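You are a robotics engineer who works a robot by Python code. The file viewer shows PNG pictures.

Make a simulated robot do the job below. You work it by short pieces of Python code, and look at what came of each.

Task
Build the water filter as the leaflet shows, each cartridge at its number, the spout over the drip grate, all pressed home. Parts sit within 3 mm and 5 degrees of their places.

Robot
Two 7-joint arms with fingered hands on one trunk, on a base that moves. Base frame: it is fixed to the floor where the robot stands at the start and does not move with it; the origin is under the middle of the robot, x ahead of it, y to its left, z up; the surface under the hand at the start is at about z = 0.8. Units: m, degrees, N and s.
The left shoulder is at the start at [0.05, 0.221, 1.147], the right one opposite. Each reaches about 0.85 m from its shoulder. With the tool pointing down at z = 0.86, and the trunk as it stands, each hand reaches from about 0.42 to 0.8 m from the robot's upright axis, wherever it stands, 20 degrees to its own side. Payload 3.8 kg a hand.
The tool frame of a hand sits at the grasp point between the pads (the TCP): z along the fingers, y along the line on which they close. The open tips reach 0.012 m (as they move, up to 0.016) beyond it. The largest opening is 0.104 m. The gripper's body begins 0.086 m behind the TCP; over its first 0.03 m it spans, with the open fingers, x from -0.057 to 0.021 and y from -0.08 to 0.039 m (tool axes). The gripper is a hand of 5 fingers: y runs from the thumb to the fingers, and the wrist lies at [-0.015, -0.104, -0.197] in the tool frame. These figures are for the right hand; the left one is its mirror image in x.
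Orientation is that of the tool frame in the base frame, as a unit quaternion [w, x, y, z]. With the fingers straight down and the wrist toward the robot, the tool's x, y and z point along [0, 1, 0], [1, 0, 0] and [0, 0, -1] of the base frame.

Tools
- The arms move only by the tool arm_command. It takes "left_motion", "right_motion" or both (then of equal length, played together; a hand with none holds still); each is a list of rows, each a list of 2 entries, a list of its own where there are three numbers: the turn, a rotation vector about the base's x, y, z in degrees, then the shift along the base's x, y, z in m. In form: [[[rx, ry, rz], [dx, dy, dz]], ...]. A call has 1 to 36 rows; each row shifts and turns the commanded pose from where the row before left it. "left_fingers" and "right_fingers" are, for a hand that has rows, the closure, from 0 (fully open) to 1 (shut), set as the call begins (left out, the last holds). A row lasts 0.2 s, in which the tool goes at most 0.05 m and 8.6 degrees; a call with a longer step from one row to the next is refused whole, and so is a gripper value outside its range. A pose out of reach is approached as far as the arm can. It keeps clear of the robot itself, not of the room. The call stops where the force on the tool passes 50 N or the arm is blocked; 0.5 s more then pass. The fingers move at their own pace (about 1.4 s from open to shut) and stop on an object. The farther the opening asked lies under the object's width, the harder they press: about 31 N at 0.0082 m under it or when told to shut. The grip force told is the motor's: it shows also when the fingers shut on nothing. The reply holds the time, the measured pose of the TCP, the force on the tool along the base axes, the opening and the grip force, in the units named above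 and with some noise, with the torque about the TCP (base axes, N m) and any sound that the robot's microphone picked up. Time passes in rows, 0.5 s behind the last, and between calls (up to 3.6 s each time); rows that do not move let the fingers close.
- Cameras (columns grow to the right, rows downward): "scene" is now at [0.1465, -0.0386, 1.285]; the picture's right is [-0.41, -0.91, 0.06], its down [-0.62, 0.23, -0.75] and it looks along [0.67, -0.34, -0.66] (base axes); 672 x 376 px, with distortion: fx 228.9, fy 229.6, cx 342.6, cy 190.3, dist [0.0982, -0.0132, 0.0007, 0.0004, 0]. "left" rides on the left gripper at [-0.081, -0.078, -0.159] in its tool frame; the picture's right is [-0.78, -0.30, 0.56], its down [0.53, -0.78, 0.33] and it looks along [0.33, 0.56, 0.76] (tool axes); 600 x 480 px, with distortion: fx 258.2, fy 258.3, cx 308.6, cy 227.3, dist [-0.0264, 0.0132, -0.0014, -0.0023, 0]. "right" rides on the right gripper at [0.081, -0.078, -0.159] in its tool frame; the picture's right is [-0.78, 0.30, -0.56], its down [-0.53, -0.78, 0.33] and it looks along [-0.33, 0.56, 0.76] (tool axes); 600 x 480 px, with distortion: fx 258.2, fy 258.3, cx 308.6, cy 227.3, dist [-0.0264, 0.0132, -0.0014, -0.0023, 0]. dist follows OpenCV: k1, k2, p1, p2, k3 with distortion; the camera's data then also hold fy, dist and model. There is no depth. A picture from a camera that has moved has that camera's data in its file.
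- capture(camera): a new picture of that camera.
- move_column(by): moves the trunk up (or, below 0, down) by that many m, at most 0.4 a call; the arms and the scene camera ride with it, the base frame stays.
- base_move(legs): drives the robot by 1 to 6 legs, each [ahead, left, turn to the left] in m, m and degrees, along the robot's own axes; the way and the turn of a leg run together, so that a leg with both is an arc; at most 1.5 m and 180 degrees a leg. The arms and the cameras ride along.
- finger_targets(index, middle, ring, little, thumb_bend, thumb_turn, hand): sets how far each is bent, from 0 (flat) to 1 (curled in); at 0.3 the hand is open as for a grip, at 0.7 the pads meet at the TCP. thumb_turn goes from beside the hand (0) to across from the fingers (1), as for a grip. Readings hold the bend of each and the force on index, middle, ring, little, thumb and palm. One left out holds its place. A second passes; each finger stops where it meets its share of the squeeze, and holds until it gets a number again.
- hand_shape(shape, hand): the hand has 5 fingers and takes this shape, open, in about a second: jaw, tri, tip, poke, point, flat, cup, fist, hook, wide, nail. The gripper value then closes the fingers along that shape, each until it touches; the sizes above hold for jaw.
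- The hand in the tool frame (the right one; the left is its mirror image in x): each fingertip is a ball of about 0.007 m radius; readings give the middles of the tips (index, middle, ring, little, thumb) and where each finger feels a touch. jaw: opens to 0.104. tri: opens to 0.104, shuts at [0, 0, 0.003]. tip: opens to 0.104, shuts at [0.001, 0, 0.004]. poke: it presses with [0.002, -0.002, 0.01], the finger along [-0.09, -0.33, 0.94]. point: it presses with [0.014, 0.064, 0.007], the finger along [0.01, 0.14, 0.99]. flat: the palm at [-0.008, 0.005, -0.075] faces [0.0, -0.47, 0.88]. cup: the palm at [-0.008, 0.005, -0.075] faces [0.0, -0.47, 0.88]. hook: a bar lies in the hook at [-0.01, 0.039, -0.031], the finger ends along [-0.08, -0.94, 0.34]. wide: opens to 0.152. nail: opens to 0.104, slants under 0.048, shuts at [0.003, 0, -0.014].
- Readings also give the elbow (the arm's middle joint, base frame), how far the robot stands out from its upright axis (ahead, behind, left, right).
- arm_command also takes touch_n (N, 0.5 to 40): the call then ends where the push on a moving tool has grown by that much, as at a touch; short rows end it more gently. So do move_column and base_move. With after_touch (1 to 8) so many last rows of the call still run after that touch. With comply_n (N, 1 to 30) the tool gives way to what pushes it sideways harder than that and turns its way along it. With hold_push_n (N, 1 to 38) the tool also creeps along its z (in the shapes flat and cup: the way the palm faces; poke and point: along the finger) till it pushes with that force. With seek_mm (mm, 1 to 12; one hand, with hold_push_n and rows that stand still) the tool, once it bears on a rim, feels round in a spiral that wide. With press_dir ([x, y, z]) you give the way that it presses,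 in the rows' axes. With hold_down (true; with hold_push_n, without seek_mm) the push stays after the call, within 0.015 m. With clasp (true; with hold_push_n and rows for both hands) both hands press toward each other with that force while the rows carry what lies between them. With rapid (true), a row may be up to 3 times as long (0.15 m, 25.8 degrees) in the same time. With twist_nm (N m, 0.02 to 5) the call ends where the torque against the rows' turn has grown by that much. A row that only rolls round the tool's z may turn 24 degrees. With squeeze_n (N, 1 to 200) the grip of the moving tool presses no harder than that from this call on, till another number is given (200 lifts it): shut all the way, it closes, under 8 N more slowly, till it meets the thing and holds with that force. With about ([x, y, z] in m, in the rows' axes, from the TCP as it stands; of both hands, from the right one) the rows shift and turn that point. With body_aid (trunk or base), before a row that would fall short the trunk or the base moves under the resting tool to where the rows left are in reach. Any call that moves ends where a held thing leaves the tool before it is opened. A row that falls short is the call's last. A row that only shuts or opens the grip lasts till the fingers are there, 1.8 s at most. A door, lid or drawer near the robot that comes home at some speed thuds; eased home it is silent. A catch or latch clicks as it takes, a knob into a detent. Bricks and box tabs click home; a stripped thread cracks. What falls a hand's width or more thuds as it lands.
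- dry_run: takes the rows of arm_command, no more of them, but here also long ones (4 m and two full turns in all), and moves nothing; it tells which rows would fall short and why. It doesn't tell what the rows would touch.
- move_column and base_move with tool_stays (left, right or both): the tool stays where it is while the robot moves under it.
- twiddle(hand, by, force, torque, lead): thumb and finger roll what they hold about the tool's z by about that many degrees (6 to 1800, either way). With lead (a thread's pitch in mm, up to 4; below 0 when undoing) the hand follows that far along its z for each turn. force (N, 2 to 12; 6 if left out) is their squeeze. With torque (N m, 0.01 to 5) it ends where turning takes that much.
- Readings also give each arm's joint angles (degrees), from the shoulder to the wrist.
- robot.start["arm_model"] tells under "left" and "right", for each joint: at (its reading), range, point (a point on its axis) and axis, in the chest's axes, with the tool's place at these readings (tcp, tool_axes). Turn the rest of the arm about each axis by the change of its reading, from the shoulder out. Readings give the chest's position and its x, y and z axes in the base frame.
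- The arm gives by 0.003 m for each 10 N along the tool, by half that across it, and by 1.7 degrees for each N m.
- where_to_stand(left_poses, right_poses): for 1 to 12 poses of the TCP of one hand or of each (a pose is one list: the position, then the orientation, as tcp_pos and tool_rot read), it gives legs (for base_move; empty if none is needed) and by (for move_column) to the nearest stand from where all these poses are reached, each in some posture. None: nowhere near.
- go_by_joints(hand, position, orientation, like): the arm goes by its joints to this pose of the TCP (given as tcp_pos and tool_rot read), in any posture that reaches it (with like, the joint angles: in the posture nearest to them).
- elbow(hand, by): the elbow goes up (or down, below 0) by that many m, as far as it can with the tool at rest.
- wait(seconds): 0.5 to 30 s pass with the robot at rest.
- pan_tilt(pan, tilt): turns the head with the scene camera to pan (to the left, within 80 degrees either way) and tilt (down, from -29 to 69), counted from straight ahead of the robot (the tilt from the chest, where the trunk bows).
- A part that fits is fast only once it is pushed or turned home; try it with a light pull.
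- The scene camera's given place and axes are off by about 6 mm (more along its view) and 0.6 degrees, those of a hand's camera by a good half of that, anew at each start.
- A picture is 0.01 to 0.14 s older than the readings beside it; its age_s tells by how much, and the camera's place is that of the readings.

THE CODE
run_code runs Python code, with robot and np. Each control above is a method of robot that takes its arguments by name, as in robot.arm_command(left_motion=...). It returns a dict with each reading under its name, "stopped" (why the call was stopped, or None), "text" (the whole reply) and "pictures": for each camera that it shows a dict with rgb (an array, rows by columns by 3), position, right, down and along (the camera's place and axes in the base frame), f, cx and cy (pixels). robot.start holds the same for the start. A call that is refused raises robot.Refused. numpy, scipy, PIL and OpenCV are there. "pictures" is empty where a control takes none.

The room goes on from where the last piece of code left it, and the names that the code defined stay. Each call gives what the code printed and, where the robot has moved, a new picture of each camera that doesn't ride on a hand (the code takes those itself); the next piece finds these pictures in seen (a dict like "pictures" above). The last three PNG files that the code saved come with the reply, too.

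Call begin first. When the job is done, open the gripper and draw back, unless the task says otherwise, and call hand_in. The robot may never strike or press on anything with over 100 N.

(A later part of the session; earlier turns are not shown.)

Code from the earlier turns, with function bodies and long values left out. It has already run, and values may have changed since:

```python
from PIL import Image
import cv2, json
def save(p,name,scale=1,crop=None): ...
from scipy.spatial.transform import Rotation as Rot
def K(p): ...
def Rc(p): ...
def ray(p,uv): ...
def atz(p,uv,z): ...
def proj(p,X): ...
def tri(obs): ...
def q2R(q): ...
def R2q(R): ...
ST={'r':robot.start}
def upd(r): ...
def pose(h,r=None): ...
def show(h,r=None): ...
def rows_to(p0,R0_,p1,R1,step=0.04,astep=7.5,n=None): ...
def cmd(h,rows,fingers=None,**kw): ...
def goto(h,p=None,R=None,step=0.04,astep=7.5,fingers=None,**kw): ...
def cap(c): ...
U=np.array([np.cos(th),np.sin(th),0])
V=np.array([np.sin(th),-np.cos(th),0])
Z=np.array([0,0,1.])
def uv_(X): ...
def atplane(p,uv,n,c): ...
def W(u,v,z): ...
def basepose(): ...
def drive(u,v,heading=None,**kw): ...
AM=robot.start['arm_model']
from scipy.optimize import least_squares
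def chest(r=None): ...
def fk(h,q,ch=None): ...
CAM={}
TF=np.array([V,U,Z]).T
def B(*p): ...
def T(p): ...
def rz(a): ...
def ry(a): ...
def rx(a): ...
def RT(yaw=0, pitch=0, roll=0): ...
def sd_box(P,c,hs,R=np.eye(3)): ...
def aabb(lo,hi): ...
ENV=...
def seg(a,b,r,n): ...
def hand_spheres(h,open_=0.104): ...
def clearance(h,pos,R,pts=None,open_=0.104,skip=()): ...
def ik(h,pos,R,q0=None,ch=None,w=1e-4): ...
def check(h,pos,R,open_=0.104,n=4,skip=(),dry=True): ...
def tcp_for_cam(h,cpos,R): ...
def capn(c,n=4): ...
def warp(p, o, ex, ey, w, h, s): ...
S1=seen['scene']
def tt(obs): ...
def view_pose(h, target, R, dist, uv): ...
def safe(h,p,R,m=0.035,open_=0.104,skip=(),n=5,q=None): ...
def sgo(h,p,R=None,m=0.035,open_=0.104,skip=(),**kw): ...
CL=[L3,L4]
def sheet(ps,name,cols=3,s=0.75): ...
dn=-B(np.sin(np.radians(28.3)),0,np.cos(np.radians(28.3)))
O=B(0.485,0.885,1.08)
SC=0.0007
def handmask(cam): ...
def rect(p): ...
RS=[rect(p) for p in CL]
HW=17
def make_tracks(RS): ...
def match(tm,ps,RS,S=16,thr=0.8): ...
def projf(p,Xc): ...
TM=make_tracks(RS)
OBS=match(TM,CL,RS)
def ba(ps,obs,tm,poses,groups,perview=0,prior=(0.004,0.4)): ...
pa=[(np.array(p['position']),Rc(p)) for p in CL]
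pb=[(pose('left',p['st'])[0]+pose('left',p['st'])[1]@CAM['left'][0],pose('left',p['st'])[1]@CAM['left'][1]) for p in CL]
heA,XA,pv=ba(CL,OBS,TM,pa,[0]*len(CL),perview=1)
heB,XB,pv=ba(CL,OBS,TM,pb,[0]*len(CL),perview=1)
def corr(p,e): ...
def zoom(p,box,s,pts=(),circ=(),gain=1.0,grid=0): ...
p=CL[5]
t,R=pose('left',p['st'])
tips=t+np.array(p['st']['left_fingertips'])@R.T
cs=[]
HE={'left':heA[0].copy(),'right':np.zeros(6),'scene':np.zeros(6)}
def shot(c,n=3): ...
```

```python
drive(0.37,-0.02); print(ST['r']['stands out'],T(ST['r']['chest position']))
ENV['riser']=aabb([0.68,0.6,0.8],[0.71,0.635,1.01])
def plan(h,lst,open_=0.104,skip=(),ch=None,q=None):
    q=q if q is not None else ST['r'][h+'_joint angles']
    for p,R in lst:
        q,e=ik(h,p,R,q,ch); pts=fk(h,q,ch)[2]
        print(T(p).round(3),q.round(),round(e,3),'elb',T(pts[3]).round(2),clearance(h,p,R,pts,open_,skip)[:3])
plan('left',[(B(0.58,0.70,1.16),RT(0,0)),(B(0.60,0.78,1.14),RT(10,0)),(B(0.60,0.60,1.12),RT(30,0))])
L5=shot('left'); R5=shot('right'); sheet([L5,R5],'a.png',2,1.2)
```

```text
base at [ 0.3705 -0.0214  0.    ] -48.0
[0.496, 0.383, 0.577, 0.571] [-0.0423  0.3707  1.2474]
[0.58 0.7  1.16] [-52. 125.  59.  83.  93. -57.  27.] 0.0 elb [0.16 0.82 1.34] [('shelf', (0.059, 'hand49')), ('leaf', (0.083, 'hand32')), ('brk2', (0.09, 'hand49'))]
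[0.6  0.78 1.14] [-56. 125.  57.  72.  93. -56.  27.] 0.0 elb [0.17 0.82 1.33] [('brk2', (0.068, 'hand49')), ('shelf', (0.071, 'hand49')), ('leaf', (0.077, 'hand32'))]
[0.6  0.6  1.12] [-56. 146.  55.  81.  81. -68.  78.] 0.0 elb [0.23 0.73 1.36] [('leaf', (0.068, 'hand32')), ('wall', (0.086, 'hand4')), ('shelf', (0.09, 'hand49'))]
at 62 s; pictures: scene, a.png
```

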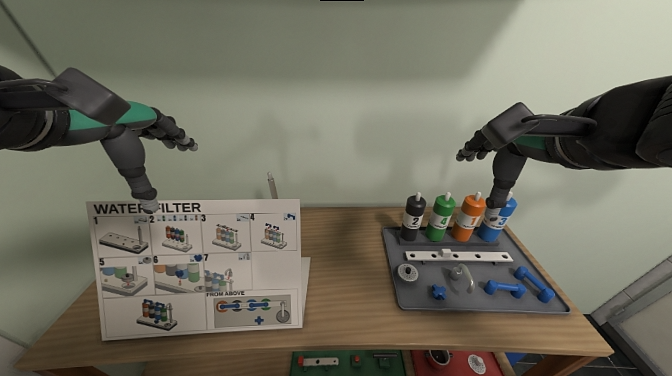

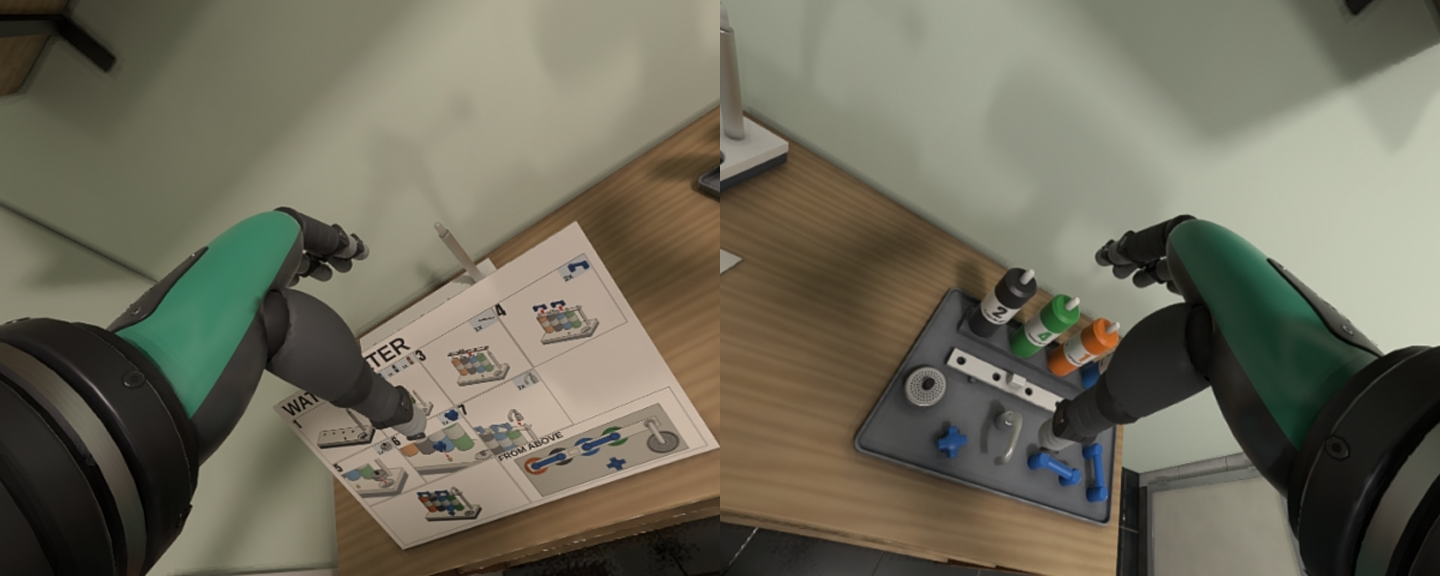

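```python
def localize(p,S=20):
    ob=match(TM,[p],[rect(p)],S=S); I=[o[1] for o in ob]; UV=np.array([o[2] for o in ob])
    c,R=np.array(p['position']),Rc(p)
    def f(z): return (projf(p,(XA[I]-(c+TF@z[:3]))@(Rot.from_rotvec(TF@z[3:]).as_matrix()@R))-UV).ravel()
    s=least_squares(f,np.zeros(6),loss='soft_l1',f_scale=0.2,x_scale=0.001)
    print('n',len(ob),'rms',np.sqrt((s.fun**2).mean()).round(2),'true-reported T mm',(s.x[:3]*1e3).round(1),'deg',np.degrees(s.x[3:]).round(2)); return s.x
localize(L5)
S2=shot('scene'); localize(S2)
S1['cam']='scene'; localize(S1)
sgo('left',B(0.45,0.66,1.18),RT(0,0)); print(T(ST['r']['left_elbow']))
sgo('left',B(0.58,0.72,1.15),RT(0,0)); print(T(ST['r']['left_elbow']))
upd(robot.wait(seconds=0.5))
LB=[shot('left')]; save(LB[0],'l.png',2)
```

```text
n 59 rms 0.09 true-reported T mm [-0.2  0.3 -0.6] deg [0.   0.02 0.05]
n 26 rms 2.04 true-reported T mm [ 2.7 -6.4 -4.7] deg [-0.09 -0.62  0.1 ]
n 18 rms 1.05 true-reported T mm [  3.2 -75.7 -44.6] deg [ 3.58 -3.57  5.14]
goto err [ 0.0039 -0.0005 -0.0004] 0.1
[0.0769 0.8614 1.3313]
[0.1565 0.8185 1.3523]
at 66 s; pictures: scene, l.png
```

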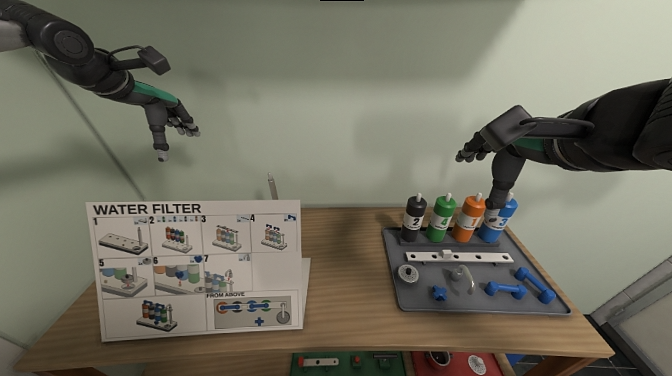

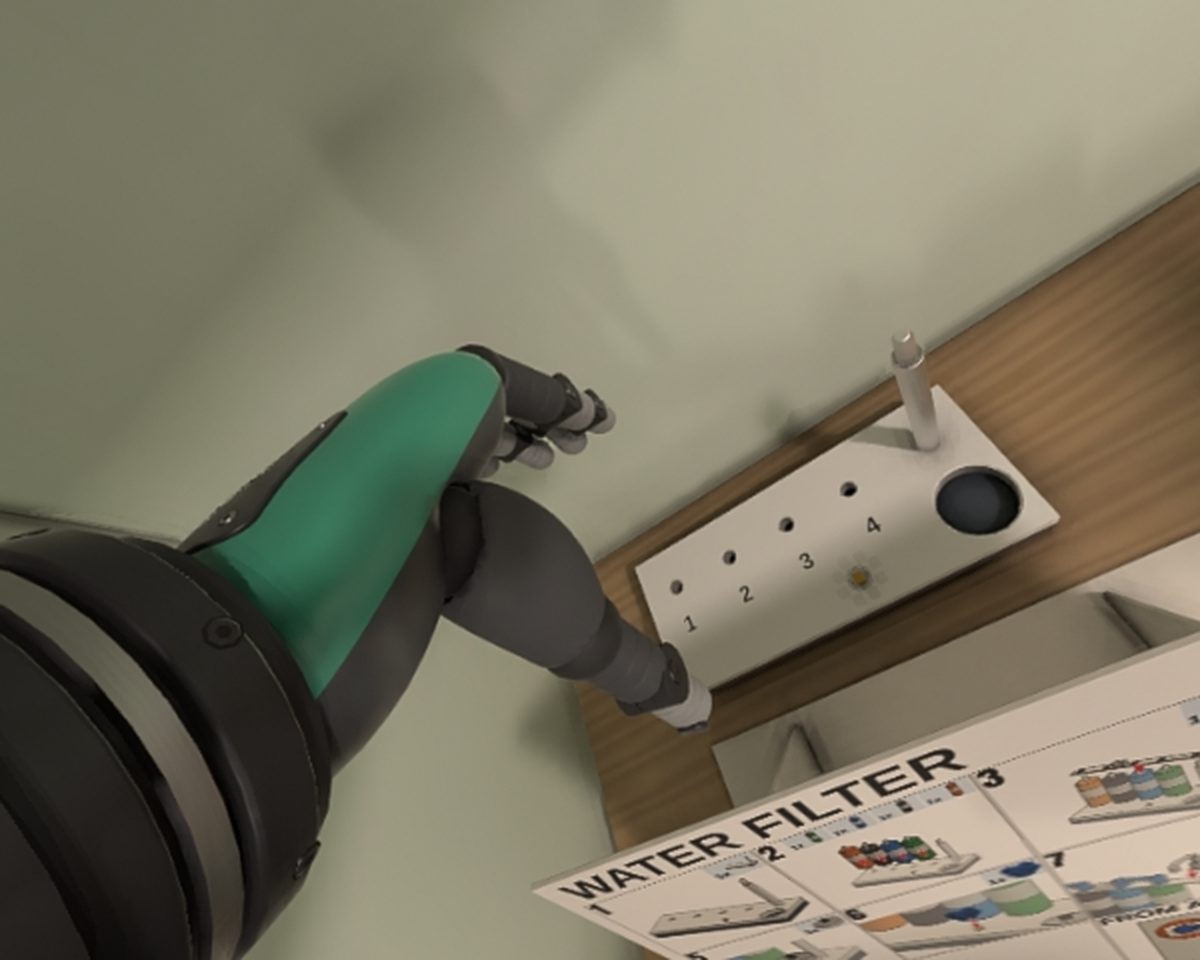

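```python
for p,R in [(B(0.61,0.85,1.12),RT(0,0)),(B(0.60,0.62,1.10),RT(15,0)),(B(0.60,0.73,1.04),RT(15,-10))]:
    if sgo('left',p,R,m=0.02):
        print(T(ST['r']['left_elbow']),ST['r']['left_joint angles']); upd(robot.wait(seconds=0.5)); LB.append(shot('left'))
sheet(LB,'a.png',2,1.2)
```

```text
[0.1834 0.8112 1.3235] [-56.3, 127.3, 47.2, 55.6, 118.6, -49.4, -6.2]
[0.2123 0.7503 1.3784] [-50.5, 142.9, 43.3, 85.0, 87.9, -51.1, 62.9]
goto err [-0.0012 -0.0009 -0.0035] 0.2
[0.213  0.7791 1.3289] [-61.3, 136.4, 44.8, 69.3, 100.9, -50.4, 37.4]
at 72 s; pictures: scene, a.png
```

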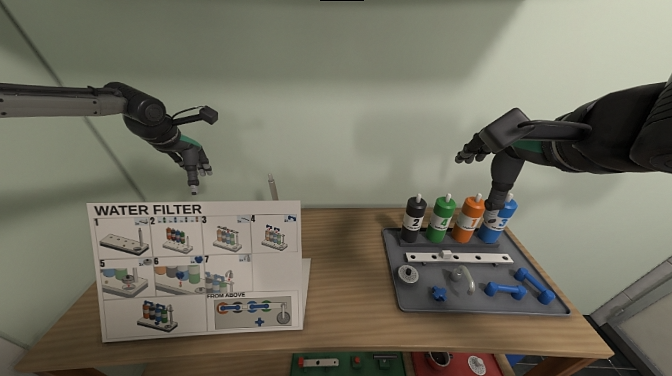

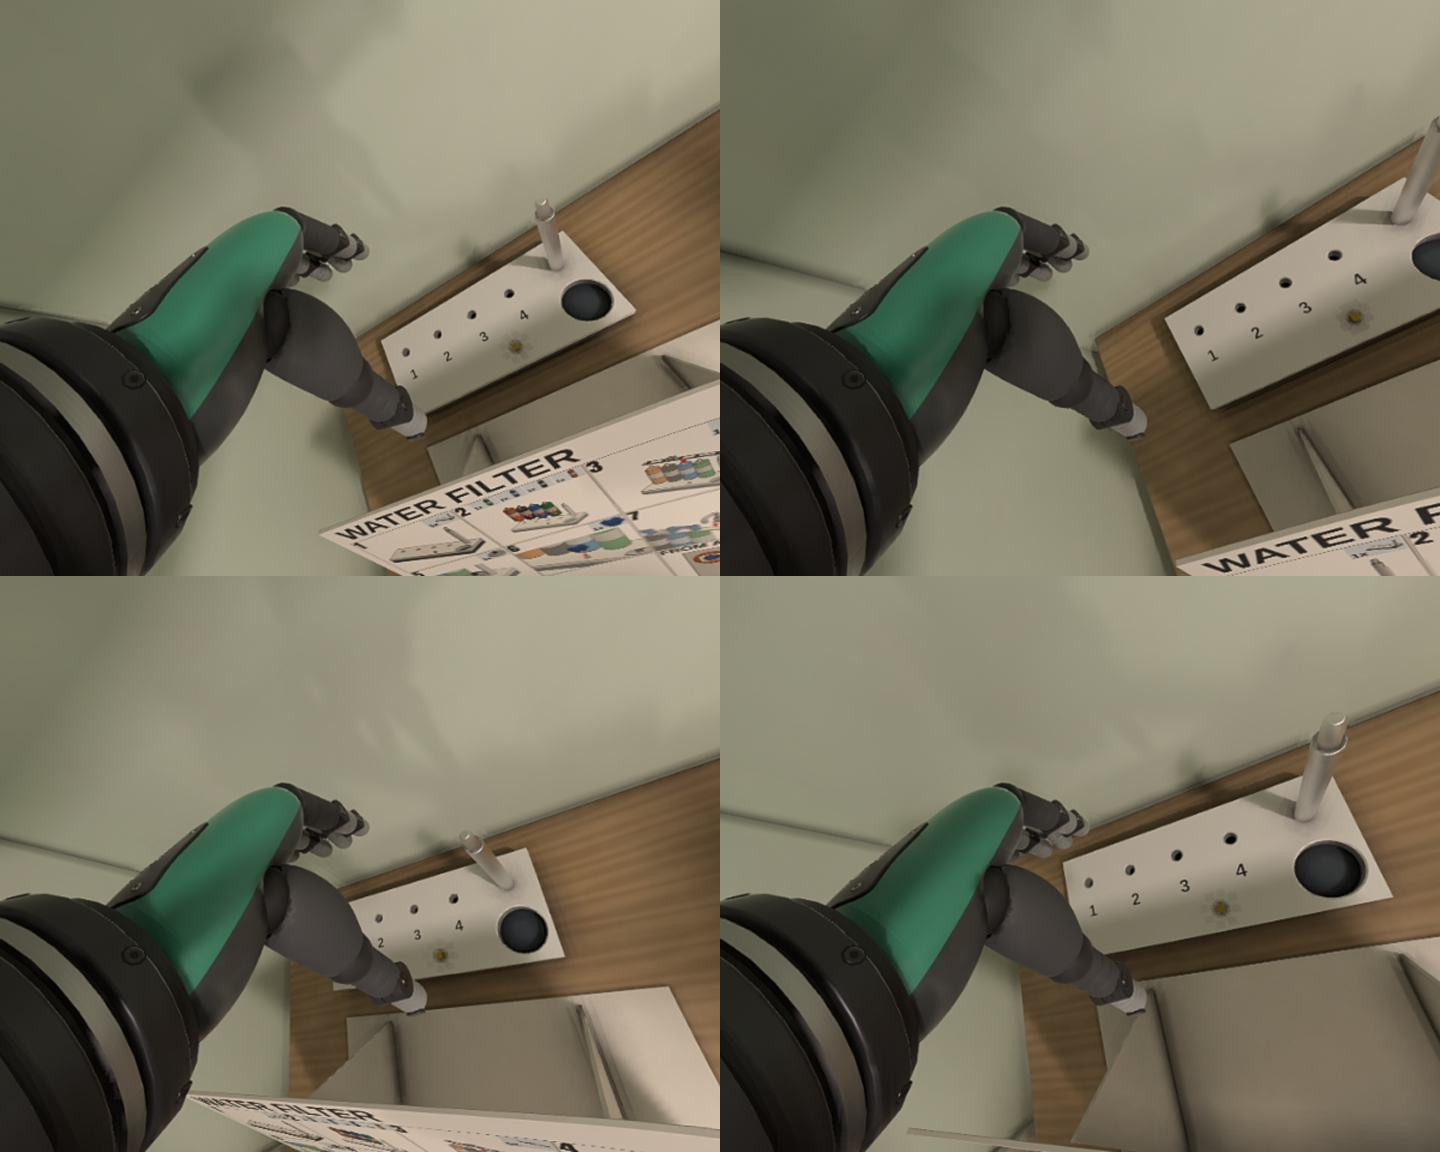

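```python
k=1/1.2
def sh(x,y): return ((x%720)*k,(y%576)*k)
def ts(ps,pts): return tt([(ps[int(x//720)+2*int(y//576)],sh(x,y)) for x,y in pts])
print('h1',ts(LB,[(406,352),(1199,330),(1089,882)]))
print('h4',ts(LB,[(509,293),(1335,255),(454,898),(1231,838)]))
print('c back right',ts(LB,[(563,231),(1405,178),(526,848),(1331,775)]))
print('c front right',ts(LB,[(636,311),(565,957),(1393,897)]))
print('c back left',ts(LB,[(381,340),(1164,317),(1062,862)]))
print('riser top',ts(LB,[(542,203),(467,835),(1336,718)]))
print('stem',ts(LB,[(515,346),(1355,316),(440,955),(1220,908)]))
print('leaf TL',ts(LB,[(318,531),(1175,560),(188,1095),(907,1130)]))
print('foot L',ts(LB,[(427,447),(1229,442),(347,1018)]))
print('tab corner',ts(LB,[(1095,339),(296,915)][:1]+[(345,350)]), T(atz(LB[1],sh(1095,339),0.8)),T(atz(LB[2],sh(719,752),0.8)))
def top(p,z,x0,x1,y0,y1,s,grid=0.02,gain=1.3,marks=()):
    # top view: up = +x (wall), left = +y
    w=int((y1-y0)/s);h=int((x1-x0)/s); im=warp(p,B(x1,y1,z),-U,-V,w,h,s)
    im=np.clip(255*(im/255.)**(1/gain),0,255).astype(np.uint8)
    for y in np.arange(np.ceil(y0/grid)*grid,y1,grid):
        c=int(round((y1-y)/s)); cv2.line(im,(c,0),(c,7),(255,255,0),1); cv2.putText(im,'%d'%round(y*1000),(c-12,19),0,0.38,(255,255,0),1)
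    for x in np.arange(np.ceil(x0/grid)*grid,x1,grid):
        c=int(round((x1-x)/s)); cv2.line(im,(0,c),(7,c),(255,255,0),1); cv2.putText(im,'%d'%round(x*1000),(9,c+4),0,0.38,(255,255,0),1)
    for m in marks:
        c=(int(round((y1-m[1])/s*16)),int(round((x1-m[0])/s*16)))
        if len(m)>2: cv2.circle(im,c,int(m[2]/s*16),(255,0,0),1,cv2.LINE_AA,4)
        else: cv2.drawMarker(im,(c[0]//16,c[1]//16),(255,0,0),cv2.MARKER_CROSS,9,1)
    return im
sheet([top(p,0.84,0.57,0.77,0.56,0.96,0.0006) for p in LB],'a.png',2,1)
```

```text
h1 (array([0.6603, 0.838 , 0.8427]), [[0.2, -0.1], [0.3, 0.4], [-0.4, -0.4]])
h4 (array([0.6623, 0.6511, 0.8426]), [[0.5, 0.2], [0.7, 0.2], [0.1, 0.0], [-1.2, -0.9]])
c back right (array([0.6994, 0.544 , 0.8459]), [[1.1, 1.2], [2.7, 0.7], [0.1, 1.4], [-3.2, -5.4]])
c front right (array([0.5668, 0.542 , 0.8454]), [[1.0, -0.1], [-0.4, -0.2], [-0.9, 0.0]])
c back left (array([0.6994, 0.8727, 0.8479]), [[-0.2, -0.0], [0.6, 0.7], [-0.2, -0.7]])
riser top (array([0.6625, 0.5766, 1.0165]), [[0.8, -0.8], [-0.2, -0.1], [-1.6, 1.3]])
stem (array([0.5898, 0.6819, 0.8544]), [[0.4, 0.4], [1.0, 0.6], [-0.2, -0.2], [-0.7, -1.1]])
leaf TL (array([0.4794, 0.8821, 1.0594]), [[2.6, 1.8], [0.9, 4.2], [-4.6, -2.5], [5.2, -4.0]])
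foot L (array([0.5238, 0.8796, 0.8035]), [[0.1, -0.2], [0.8, 1.5], [-0.2, -1.1]])
tab corner (array([0.8616, 1.1447, 0.5545]), [[0.2, 0.6], [-0.2, -0.5]]) [0.7496 1.0186 0.8   ] [0.7647 0.3191 0.8   ]
at 72 s; pictures: a.png
```

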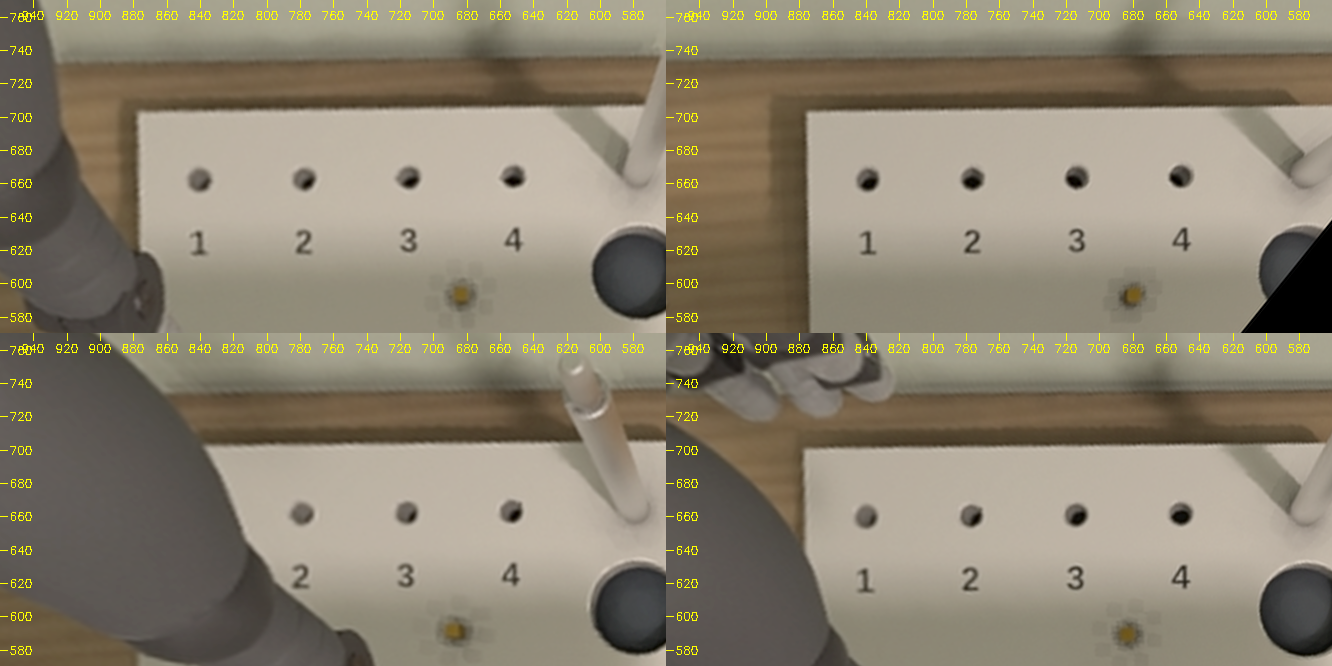

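```python
ENV['riser']=aabb([0.65,0.565,0.8],[0.675,0.59,1.02]); ENV['base']=aabb([0.566,0.542,0.8],[0.703,0.876,0.845])
sgo('left',B(0.60,0.70,1.16),RT(0,0),m=0.02)
sgo('left',B(0.46,0.62,1.17),RT(0,10),m=0.02); print(T(ST['r']['left_elbow']))
tg=B(0.41,0.56,0.94)
RV=[((0,25,0),0.30,(200,170)),((25,25,0),0.30,(230,170)),((35,20,20),0.30,(260,160)),((10,45,0),0.28,(170,260)),((0,10,25),0.30,(260,130)),((30,10,-10),0.30,(200,120))]
plan('right',[(view_pose('right',tg,RT(*a),d,uv),RT(*a)) for a,d,uv in RV])
```

```text
[0.0802 0.8615 1.3385]
[0.294 0.448 0.987] [-66. 147.  58. 144.  27. -69. 123.] 0.109 elb [0.25 0.01 1.33] [('leaf', (0.073, 'hand0')), ('prop', (0.094, 'hand0')), ('table', (0.156, 'hand32'))]
[0.333 0.427 0.972] [-66. 147.  47. 140.   6. -57. 118.] 0.053 elb [0.25 0.01 1.32] [('leaf', (0.033, 'hand8')), ('prop', (0.068, 'hand8')), ('table', (0.134, 'hand32'))]
[0.338 0.424 0.934] [-66. 147.  38. 131. -14. -36. 143.] 0.034 elb [0.25 0.01 1.32] [('leaf', (0.006, 'hand8')), ('prop', (0.022, 'hand8')), ('table', (0.102, 'hand32'))]
[0.351 0.463 1.023] [-66. 147.  52. 143.  -1. -72. 122.] 0.102 elb [0.25 0.01 1.32] [('leaf', (0.056, 'hand8')), ('prop', (0.096, 'hand32')), ('table', (0.169, 'hand32'))]
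[0.263 0.473 0.923] [-66. 147.  45. 143.  14. -51. 149.] 0.106 elb [0.25 0.01 1.32] [('leaf', (0.056, 'hand16')), ('prop', (0.069, 'hand8')), ('table', (0.111, 'hand16'))]
[0.365 0.387 1.005] [-66. 147.  59. 134.  36. -60.  88.] 0.016 elb [0.25 0.01 1.33] [('leaf', (0.032, 'hand0')), ('prop', (0.09, 'hand0')), ('table', (0.182, 'hand32'))]
at 75 s; pictures: scene
```

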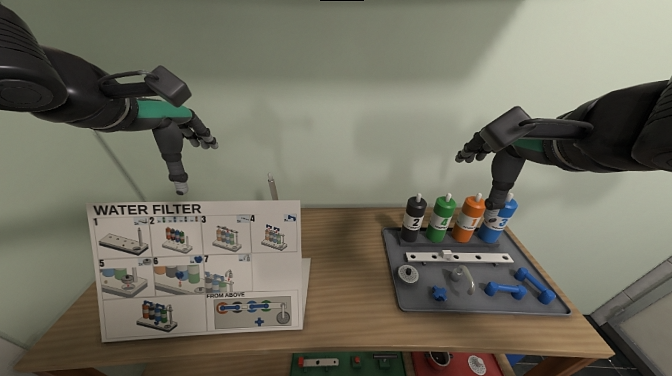

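```python
RV2=[(B(0.36,0.28,1.10),RT(35,15)),(B(0.40,0.33,1.02),RT(55,15)),(B(0.38,0.34,0.98),RT(50,35,10)),(B(0.40,0.33,1.05),RT(70,0,10)),(B(0.37,0.30,1.08),RT(30,30,20))]
plan('right',RV2)
for p,R in RV2:
    c=p+R@CAM['right'][0]; Rk=R@CAM['right'][1]; print(T(c),projf(R5,(np.array([tg,B(0.35,0.47,0.82),B(0.47,0.47,1.05),B(0.41,0.8,0.94)])-c)@Rk).round().tolist())
```

```text
[0.36 0.28 1.1 ] [-66. 108.  73. 144.  58. -47.  52.] 0.003 elb [ 0.11 -0.12  1.28] [('leaf', (0.149, 'hand0')), ('carts', (0.221, 'hand16')), ('prop', (0.23, 'hand0'))]
[0.4  0.33 1.02] [-66. 125.  55. 126.  60. -20.  36.] 0.0 elb [ 0.18 -0.08  1.3 ] [('leaf', (0.067, 'hand0')), ('prop', (0.129, 'hand0')), ('table', (0.192, 'hand32'))]
[0.38 0.34 0.98] [-65. 131.  31. 128. 122.  32. -25.] 0.0 elb [ 0.2  -0.06  1.3 ] [('leaf', (0.07, 'hand0')), ('prop', (0.114, 'hand0')), ('table', (0.134, 'hand32'))]
[0.4  0.33 1.05] [-54. 141.  49. 108. 141. -35. -32.] 0.0 elb [ 0.21 -0.02  1.37] [('leaf', (0.067, 'hand8')), ('prop', (0.138, 'hand8')), ('shelf', (0.191, 'hand49'))]
[0.37 0.3  1.08] [-33. 123.  19. 144. 163.  29. -37.] 0.007 elb [ 0.12 -0.09  1.37] [('leaf', (0.138, 'hand0')), ('carts', (0.202, 'hand24')), ('prop', (0.222, 'hand32'))]
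[0.218  0.2795 1.2328] [[150.0, 142.0], [115.0, 246.0], [251.0, 135.0], [79.0, 24.0]]
[0.2667 0.281  1.1528] [[218.0, 138.0], [149.0, 241.0], [328.0, 140.0], [193.0, 39.0]]
[0.2305 0.2631 1.0777] [[204.0, 179.0], [152.0, 302.0], [315.0, 145.0], [149.0, 112.0]]
[0.3241 0.2744 1.2202] [[281.0, 147.0], [220.0, 227.0], [363.0, 157.0], [285.0, 55.0]]
[0.2214 0.2634 1.1999] [[135.0, 235.0], [132.0, 354.0], [226.0, 186.0], [42.0, 163.0]]
at 75 s; pictures: none, as the robot has not moved
```

```python
CR=[]
sgo('right',B(0.38,0.15,1.15),RT(15,10))
for p,R in RV2[:4]:
    if sgo('right',p,R):
        print(T(ST['r']['right_elbow']),ST['r']['right_joint angles']); upd(robot.wait(seconds=0.5)); CR.append(capn('right',3))
def mount(p,e0=np.zeros(6)):
    q=corr(p,e0); ob=match(TM,[q],[rect(q)],S=22); I=[o[1] for o in ob]; UV=np.array([o[2] for o in ob])
    c,R=np.array(p['position']),Rc(p)
    def f(z): return (projf(p,(XA[I]-(c+R@z[:3]))@(R@Rot.from_rotvec(z[3:]).as_matrix()))-UV).ravel()
    s=least_squares(f,e0,loss='cauchy',f_scale=0.3,x_scale=0.001)
    print('n',len(ob),'med',np.median(np.abs(s.fun)).round(2),(s.x[:3]*1e3).round(1),'deg',np.degrees(s.x[3:]).round(2)); return s.x
es=[mount(p) for p in CR]; e=np.median(es,0); es=[mount(p,e) for p in CR]
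sheet(CR,'a.png',2,1)
```

```text
NOT SAFE (0.149, 'leaf', 'hand0', np.float64(1.0)) right hand would fall short: row 2, 3 (row 2: joint 4 at its end (1 is at the shoulder); short by 0.012 m and 2.0 degrees; the last pose is in reach with the trunk moved by 0.05 m; with body_aid the robot looks for a place from which the rows are in reach)
[ 0.1847 -0.0585  1.3396] [-55.6, 130.4, 43.8, 126.6, 49.6, -14.3, 52.0]
[ 0.1931 -0.0655  1.2961] [-67.2, 129.8, 32.8, 127.6, -57.9, -30.3, 153.3]
[ 0.2099 -0.0163  1.3647] [-53.6, 141.0, 48.7, 107.2, -37.9, 35.8, 146.6]
n 74 med 0.06 [-1.2  0.1  1.4] deg [0.22 0.16 0.31]
n 80 med 0.04 [-1.   0.7  3. ] deg [ 0.21 -0.    0.15]
n 77 med 0.05 [-1.9 -0.4  3.3] deg [0.09 0.13 0.26]
n 74 med 0.06 [-1.3  0.   1.4] deg [0.21 0.17 0.31]
n 80 med 0.04 [-1.   0.8  3. ] deg [ 0.21 -0.01  0.16]
n 77 med 0.05 [-1.9 -0.4  3.2] deg [0.09 0.13 0.25]
at 82 s; pictures: scene, a.png
```

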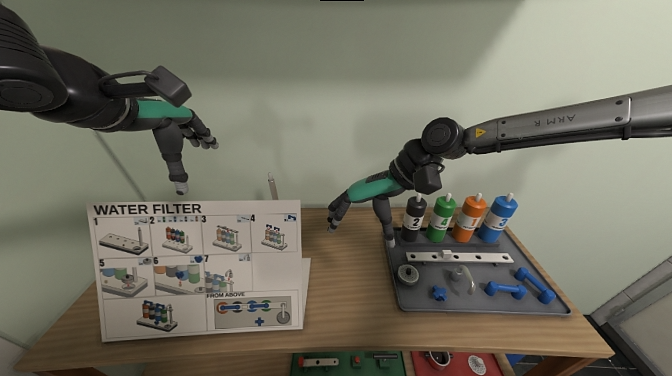

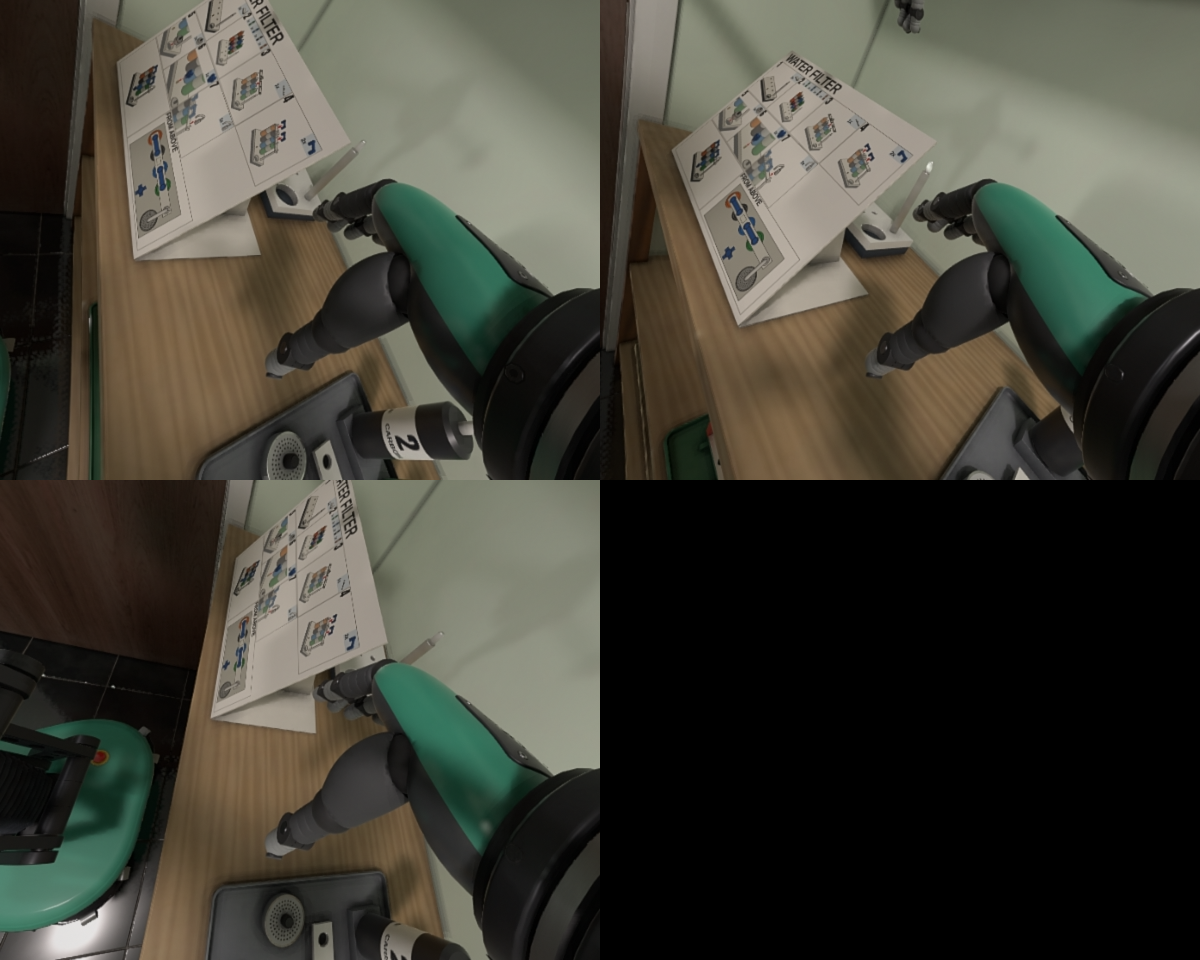

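```python
HE['right']=np.mean(es,0)
ENV['carts']=aabb([0.57,-0.1,0.8],[0.66,0.19,1.01]); ENV['tray']=aabb([0.35,-0.18,0.8],[0.67,0.23,0.86])
RTV=[]
for p,R in [(B(0.46,0.15,1.12),RT(30,0)),(B(0.48,0.0,1.08),RT(10,0)),(B(0.46,-0.14,1.06),RT(0,0)),(B(0.42,-0.10,0.98),RT(10,20))]:
    if sgo('right',p,R):
        print(T(ST['r']['right_elbow']),ST['r']['right_joint angles']); upd(robot.wait(seconds=0.5)); RTV.append(shot('right'))
sheet(RTV,'a.png',2,1.2)
```

```text
[ 0.101  -0.0303  1.4548] [-16.4, 140.7, 11.7, 113.6, -43.4, 24.7, 173.6]
[ 0.0964 -0.0487  1.4422] [-15.6, 137.3, -5.8, 105.7, -41.4, 19.4, 172.8]
[ 0.073  -0.0831  1.4127] [-13.2, 129.2, -18.2, 93.4, -29.8, 22.5, 155.6]
[-0.0275 -0.1406  1.296 ] [44.2, 105.7, -70.8, 109.6, -33.9, 4.3, 123.6]
at 90 s; pictures: scene, a.png
```

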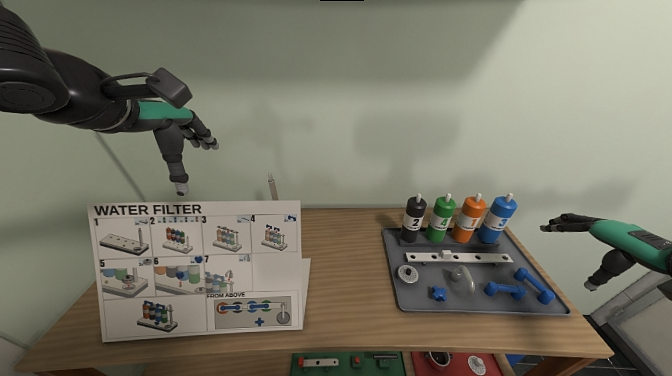

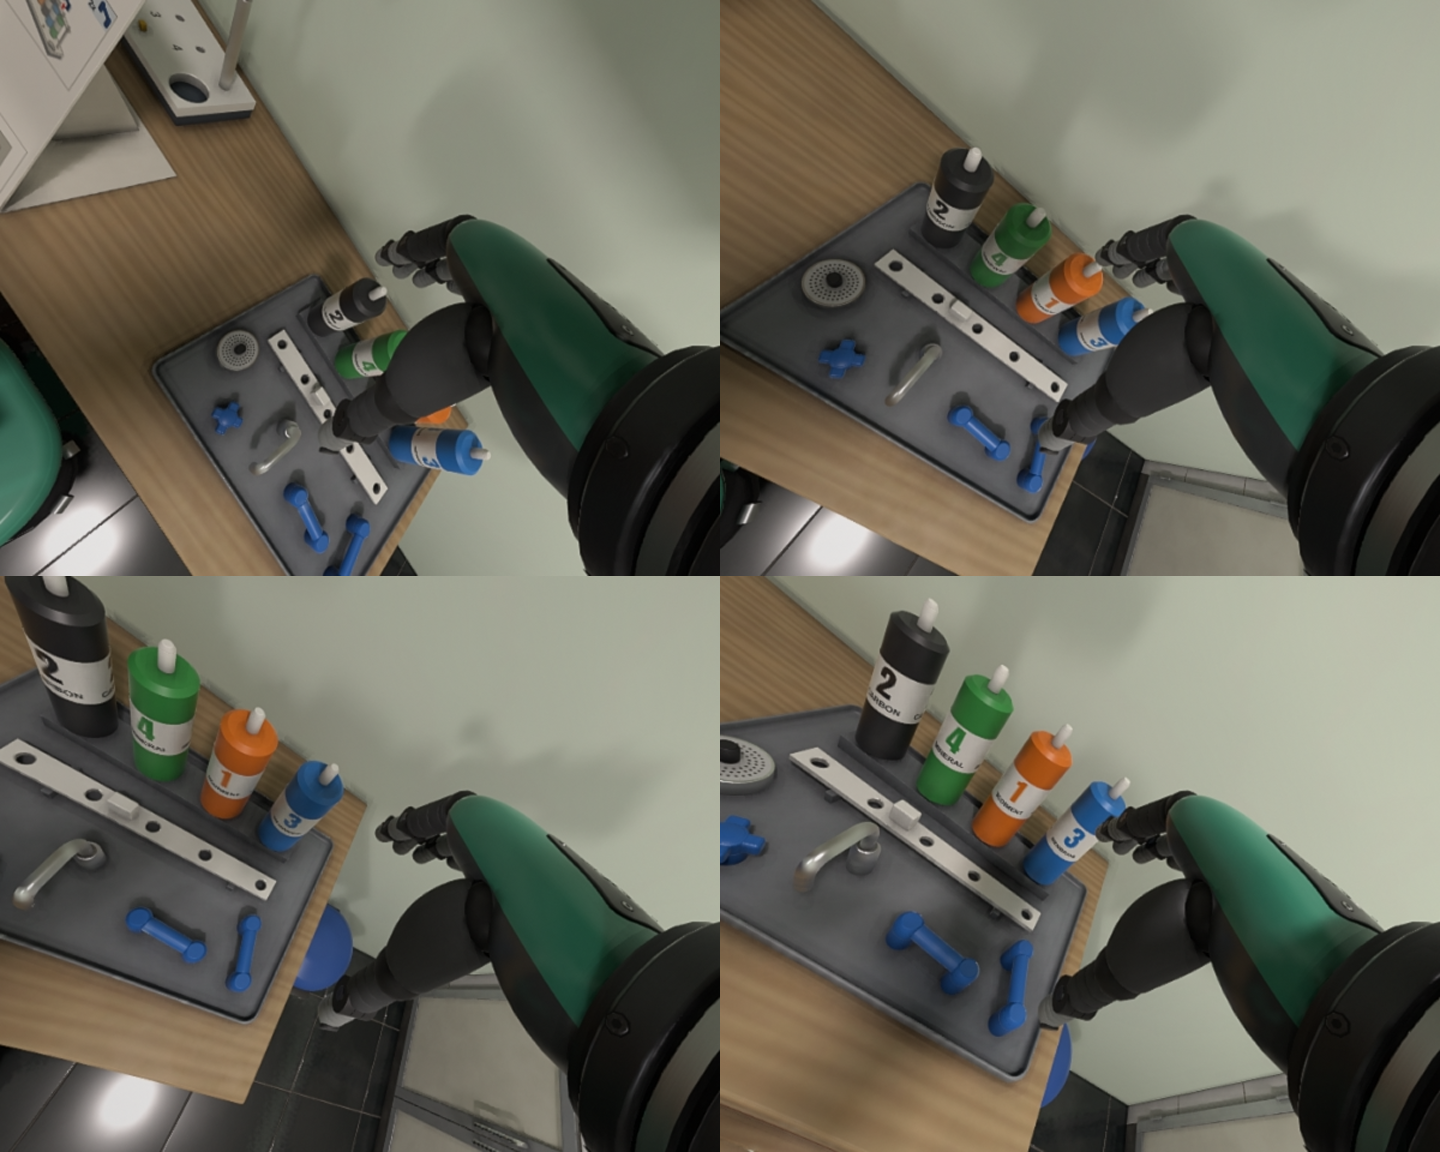

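```python
print('black tip',ts(RTV,[(381,292),(976,151),(933,602)]))
print('green tip',ts(RTV,[(1041,211),(167,644),(1004,668)]))
print('orange tip',ts(RTV,[(259,711),(1068,727)]))
print('blue tip',ts(RTV,[(487,455),(1150,312),(335,766),(1127,780)]))
print('bar h1',ts(RTV,[(282,344),(896,266),(25,759),(819,763)]))
print('bar h2',ts(RTV,[(305,379),(938,298),(93,794),(875,803)]))
print('bar h3',ts(RTV,[(327,413),(977,328),(153,826),(925,838)]))
print('bar h4',ts(RTV,[(1014,356),(205,855),(974,874)]))
print('bar h5',ts(RTV,[(376,488),(1055,387),(261,885),(1027,914)]))
print('lug',ts(RTV,[(961,308),(123,803),(906,811)]))
print('knob',ts(RTV,[(227,416),(841,358),(738,830)]))
print('grate knob',ts(RTV,[(240,349),(834,279),(729,745)]))
print('br1 a',ts(RTV,[(295,494),(961,417),(139,919),(907,922)]))
print('br1 b',ts(RTV,[(320,542),(1000,449),(195,951),(967,971)]))
print('br2 a',ts(RTV,[(359,527),(251,924),(1021,950)]))
print('br2 b',ts(RTV,[(1030,481),(239,981),(1009,1019)]))
print('counter',T(atz(RTV[2],sh(405,980),0.0)),T(atz(RTV[2],sh(388,1150),0.0)),T(atz(RTV[2],sh(244,1102),0.8)),T(atz(RTV[2],sh(367,803),0.8)))
sheet([top(RTV[1],0.835,0.35,0.70,-0.2,0.25,0.0007),top(RTV[2],0.835,0.35,0.70,-0.2,0.25,0.0007),top(RTV[0],0.835,0.35,0.70,-0.2,0.25,0.0007),top(RTV[3],0.835,0.35,0.70,-0.2,0.25,0.0007)],'a.png',2,1)
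```

```text
black tip (array([0.5915, 0.1518, 0.9963]), [[1.4, -0.4], [-0.8, 0.9], [-0.9, -0.1]])
green tip (array([0.5945, 0.0723, 0.9957]), [[-0.3, 0.0], [-0.5, -0.6], [0.5, 0.5]])
orange tip (array([ 0.5976, -0.007 ,  0.9947]), [[-0.5, -0.5], [0.3, 0.4]])
blue tip (array([ 0.5965, -0.0874,  0.9965]), [[1.0, 0.1], [-0.3, -0.5], [-1.0, 0.7], [0.3, 0.3]])
bar h1 (array([0.5218, 0.1564, 0.8191]), [[-0.2, 0.5], [-0.2, -0.4], [-0.3, -1.0], [0.4, 0.7]])
bar h2 (array([0.5224, 0.0944, 0.8207]), [[-0.1, 0.4], [-0.0, -0.5], [-0.3, -0.3], [0.2, 0.4]])
bar h3 (array([0.5228, 0.0334, 0.8222]), [[0.4, 0.6], [-0.1, -0.8], [-1.8, -0.9], [0.9, 1.6]])
bar h4 (array([ 0.522 , -0.0294,  0.825 ]), [[0.2, 0.0], [-1.0, -0.7], [0.7, 0.9]])
bar h5 (array([ 0.5248, -0.1041,  0.8206]), [[0.4, 0.6], [-0.1, -0.6], [-0.6, -0.4], [0.1, 0.8]])
lug (array([0.5242, 0.0645, 0.8369]), [[0.0, 0.3], [-0.6, -0.8], [0.3, 0.6]])
knob (array([0.4143, 0.119 , 0.8299]), [[1.8, 1.0], [1.8, -2.2], [-8.4, 1.0]])
grate knob (array([0.4662, 0.1822, 0.8362]), [[0.8, 0.5], [-0.1, -0.9], [-2.1, 0.4]])
br1 a (array([ 0.43  , -0.0153,  0.8285]), [[1.6, 1.6], [-0.7, -2.1], [-2.2, -1.0], [-0.2, 3.1]])
br1 b (array([ 0.4238, -0.0786,  0.8312]), [[0.4, -0.1], [0.6, 0.0], [-0.6, -0.3], [-0.8, 0.8]])
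br2 a (array([ 0.4748, -0.1153,  0.8268]), [[1.3, 0.0], [-1.1, -0.6], [-0.5, 1.5]])
br2 b (array([ 0.4146, -0.1361,  0.8221]), [[0.2, -0.5], [-0.7, 0.2], [0.5, 0.5]])
counter [ 0.757  -0.9901  0.    ] [ 0.1619 -1.0941  0.    ] [ 0.3138 -0.2063  0.8   ] [ 0.768  -0.1992  0.8   ]
at 90 s; pictures: a.png
```

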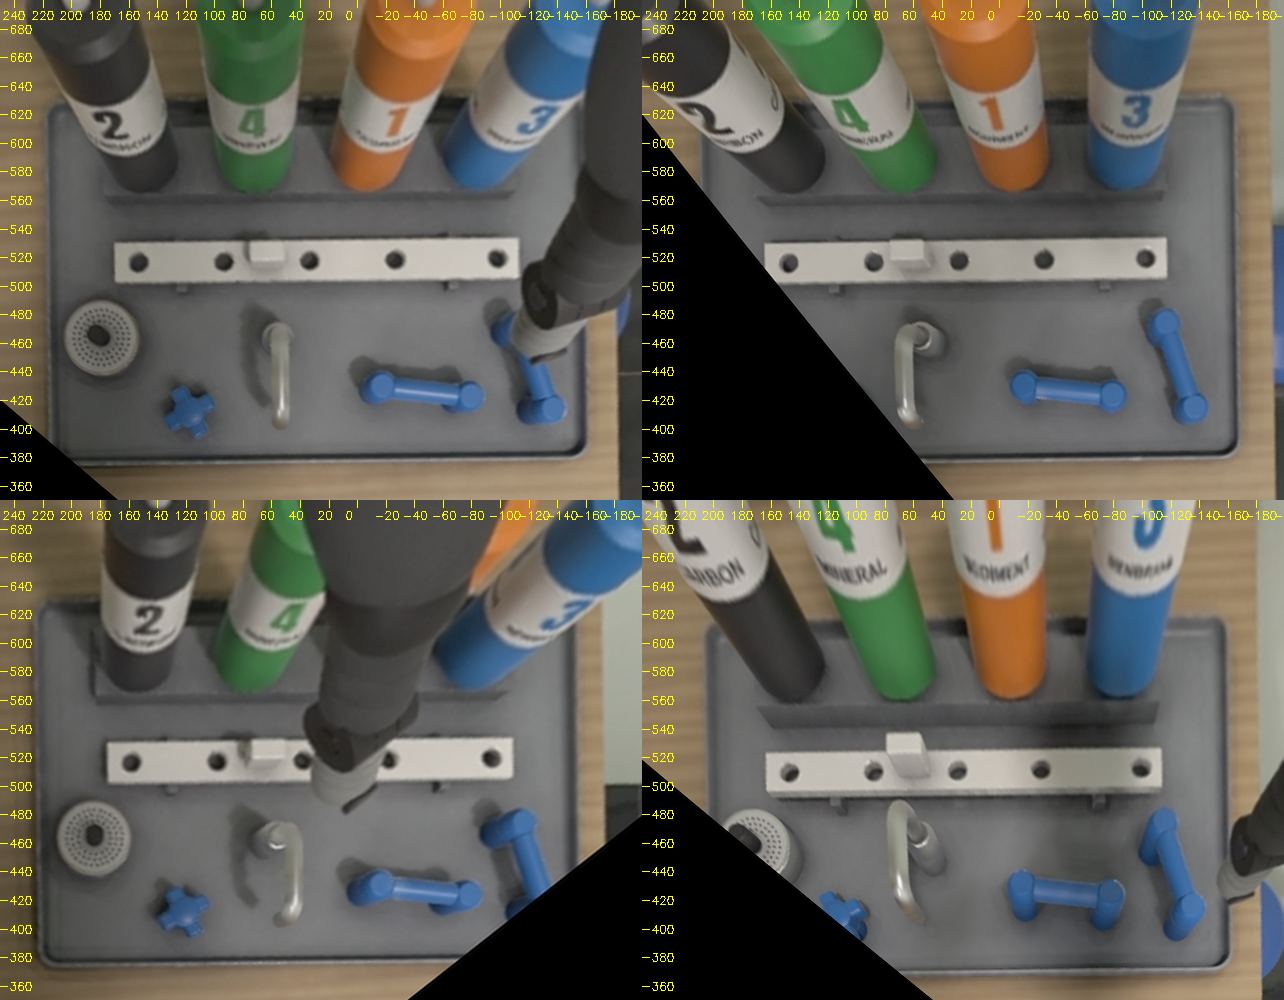

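```python
def chest_at(u,v=-0.02,hd=0,dz=0):
    c,A=chest(); p,h=basepose(); Rr=rz(-48+hd-h); return W(u,v,0)+Rr@(c-p)+dz*Z, Rr@A
def allik(h,pos,R,ch=None,n=40,seed=0):
    rg=np.array(AM[h]['range']); rs=np.random.RandomState(seed); out=[]
    for i in range(n):
        q,e=ik(h,pos,R,rg[:,0]+(rg[:,1]-rg[:,0])*(0.1+0.8*rs.rand(7)),ch,w=1e-5)
        if e<0.001: out.append((min((q-rg[:,0]).min(),(rg[:,1]-q).min()),q))
    out.sort(key=lambda a:-a[0]); return out
for u,tgt in [(0.37,B(0.661,0.651,0.96)),(0.37,B(0.661,0.838,0.96)),(0.42,B(0.661,0.838,0.96)),(-0.1,B(0.594,0.072,0.94)),(-0.1,B(0.42,0.0,0.83))]:
    ch=chest_at(u); print(u,T(tgt))
    for m,q in allik('left',tgt,RT(),ch,16)[:5]:
        pts=fk('left',q,ch)[2]; print('  ',round(m),q.round(),T(pts[3]).round(2),clearance('left',tgt,RT(),pts,0.07,('carts','tray'))[:2])
print(ST['r']['left_joint angles'])
```

```text
0.37 [0.661 0.651 0.96 ]
   50 [ 58.  29. -36.  61.  37. -65.  14.] [0.23 0.72 1.12] [('leaf', (0.03, 'arm15')), ('wall', (0.032, 'hand4'))]
   44 [ 53.  21. -21.  61.  26. -68.   7.] [0.23 0.69 1.1 ] [('leaf', (0.024, 'arm15')), ('wall', (0.032, 'hand4'))]
   34 [ 51.  11.  -4.  61.  12. -72.  -2.] [0.24 0.65 1.08] [('leaf', (0.02, 'arm15')), ('wall', (0.032, 'hand4'))]
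   33 [ 51.  10.  -2.  61.  11. -72.  -3.] [0.24 0.64 1.08] [('leaf', (0.02, 'arm15')), ('wall', (0.032, 'hand4'))]
   23 [  91.   39. -104.   60. -102.   42. -149.] [0.25 0.75 1.23] [('wall', (0.032, 'hand4')), ('riser', (0.046, 'hand36'))]
0.37 [0.661 0.838 0.96 ]
   23 [ 69.  27.  -5.  25.  31. -59. -26.] [0.25 0.72 1.17] [('wall', (0.032, 'hand4')), ('leaf', (0.044, 'arm15'))]
   23 [ 68.  25.   1.  25.  25. -59. -27.] [0.26 0.72 1.17] [('wall', (0.032, 'hand4')), ('leaf', (0.044, 'arm15'))]
   23 [ 70.  32. -26.  25.  49. -56. -22.] [0.25 0.73 1.18] [('wall', (0.032, 'hand4')), ('leaf', (0.046, 'arm15'))]
   23 [ 70.  20.  24.  25.   4. -61. -33.] [0.26 0.7  1.17] [('wall', (0.032, 'hand4')), ('leaf', (0.044, 'arm15'))]
   23 [ 72.  16.  42.  25. -13. -60. -37.] [0.27 0.69 1.17] [('wall', (0.032, 'hand4')), ('leaf', (0.045, 'arm15'))]
0.42 [0.661 0.838 0.96 ]
   41 [ 59.  24.  -3.  43.  26. -65. -16.] [0.24 0.76 1.12] [('wall', (0.032, 'hand4')), ('leaf', (0.032, 'arm15'))]
   41 [ 59.  27. -12.  43.  33. -63. -14.] [0.24 0.77 1.13] [('wall', (0.032, 'hand4')), ('leaf', (0.033, 'arm15'))]
   41 [ 62.  34. -30.  43.  47. -59.  -8.] [0.23 0.79 1.14] [('wall', (0.032, 'hand4')), ('leaf', (0.037, 'arm15'))]
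   40 [ 59.  17.  12.  43.  13. -67. -22.] [0.25 0.74 1.12] [('leaf', (0.031, 'arm15')), ('wall', (0.032, 'hand4'))]
   32 [ 63.   9.  33.  43.  -6. -67. -31.] [0.26 0.7  1.13] [('wall', (0.032, 'hand4')), ('leaf', (0.033, 'arm15'))]
-0.1 [0.594 0.072 0.94 ]
   41 [ 46.  27. -39.  84.  26. -74.  32.] [0.21 0.24 1.07] [('wall', (0.099, 'hand12')), ('table', (0.127, 'hand8'))]
   39 [ 42.  21. -30.  84.  20. -76.  26.] [0.2  0.21 1.05] [('wall', (0.099, 'hand12')), ('table', (0.127, 'hand8'))]
   36 [  82.   41.  -94.   84. -128.   55. -123.] [0.24 0.29 1.2 ] [('wall', (0.099, 'hand12')), ('table', (0.127, 'hand8'))]
   33 [ 37.  10. -17.  84.   9. -79.  16.] [0.19 0.17 1.03] [('wall', (0.099, 'hand12')), ('table', (0.127, 'hand8'))]
   26 [  64.   38.  -68.   84. -138.   64. -133.] [0.23 0.28 1.14] [('wall', (0.099, 'hand12')), ('table', (0.127, 'hand8'))]
-0.1 [ 0.42 -0.    0.83]
   32 [  67.   44. -101.  112.   22.  -66.   89.] [0.21 0.3  1.14] [('table', (0.017, 'hand8')), ('leaf', (0.227, 'arm6'))]
   32 [ 19.  32. -46. 112.   5. -75.  53.] [0.1  0.26 1.01] [('table', (0.017, 'hand8')), ('wall', (0.273, 'hand4'))]
   32 [ 10.  23. -36. 112.  -1. -75.  42.] [0.06 0.22 0.98] [('table', (0.017, 'hand8')), ('wall', (0.273, 'hand4'))]
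   32 [  6.  17. -30. 112.  -4. -75.  35.] [0.05 0.19 0.97] [('table', (0.017, 'hand8')), ('wall', (0.273, 'hand4'))]
   32 [  4.  13. -27. 112.  -6. -74.  31.] [0.04 0.18 0.96] [('table', (0.017, 'hand8')), ('wall', (0.273, 'hand4'))]
[-28.4, 110.3, 44.6, 125.2, 72.2, -60.4, 58.8]
at 90 s; pictures: none, as the robot has not moved
```

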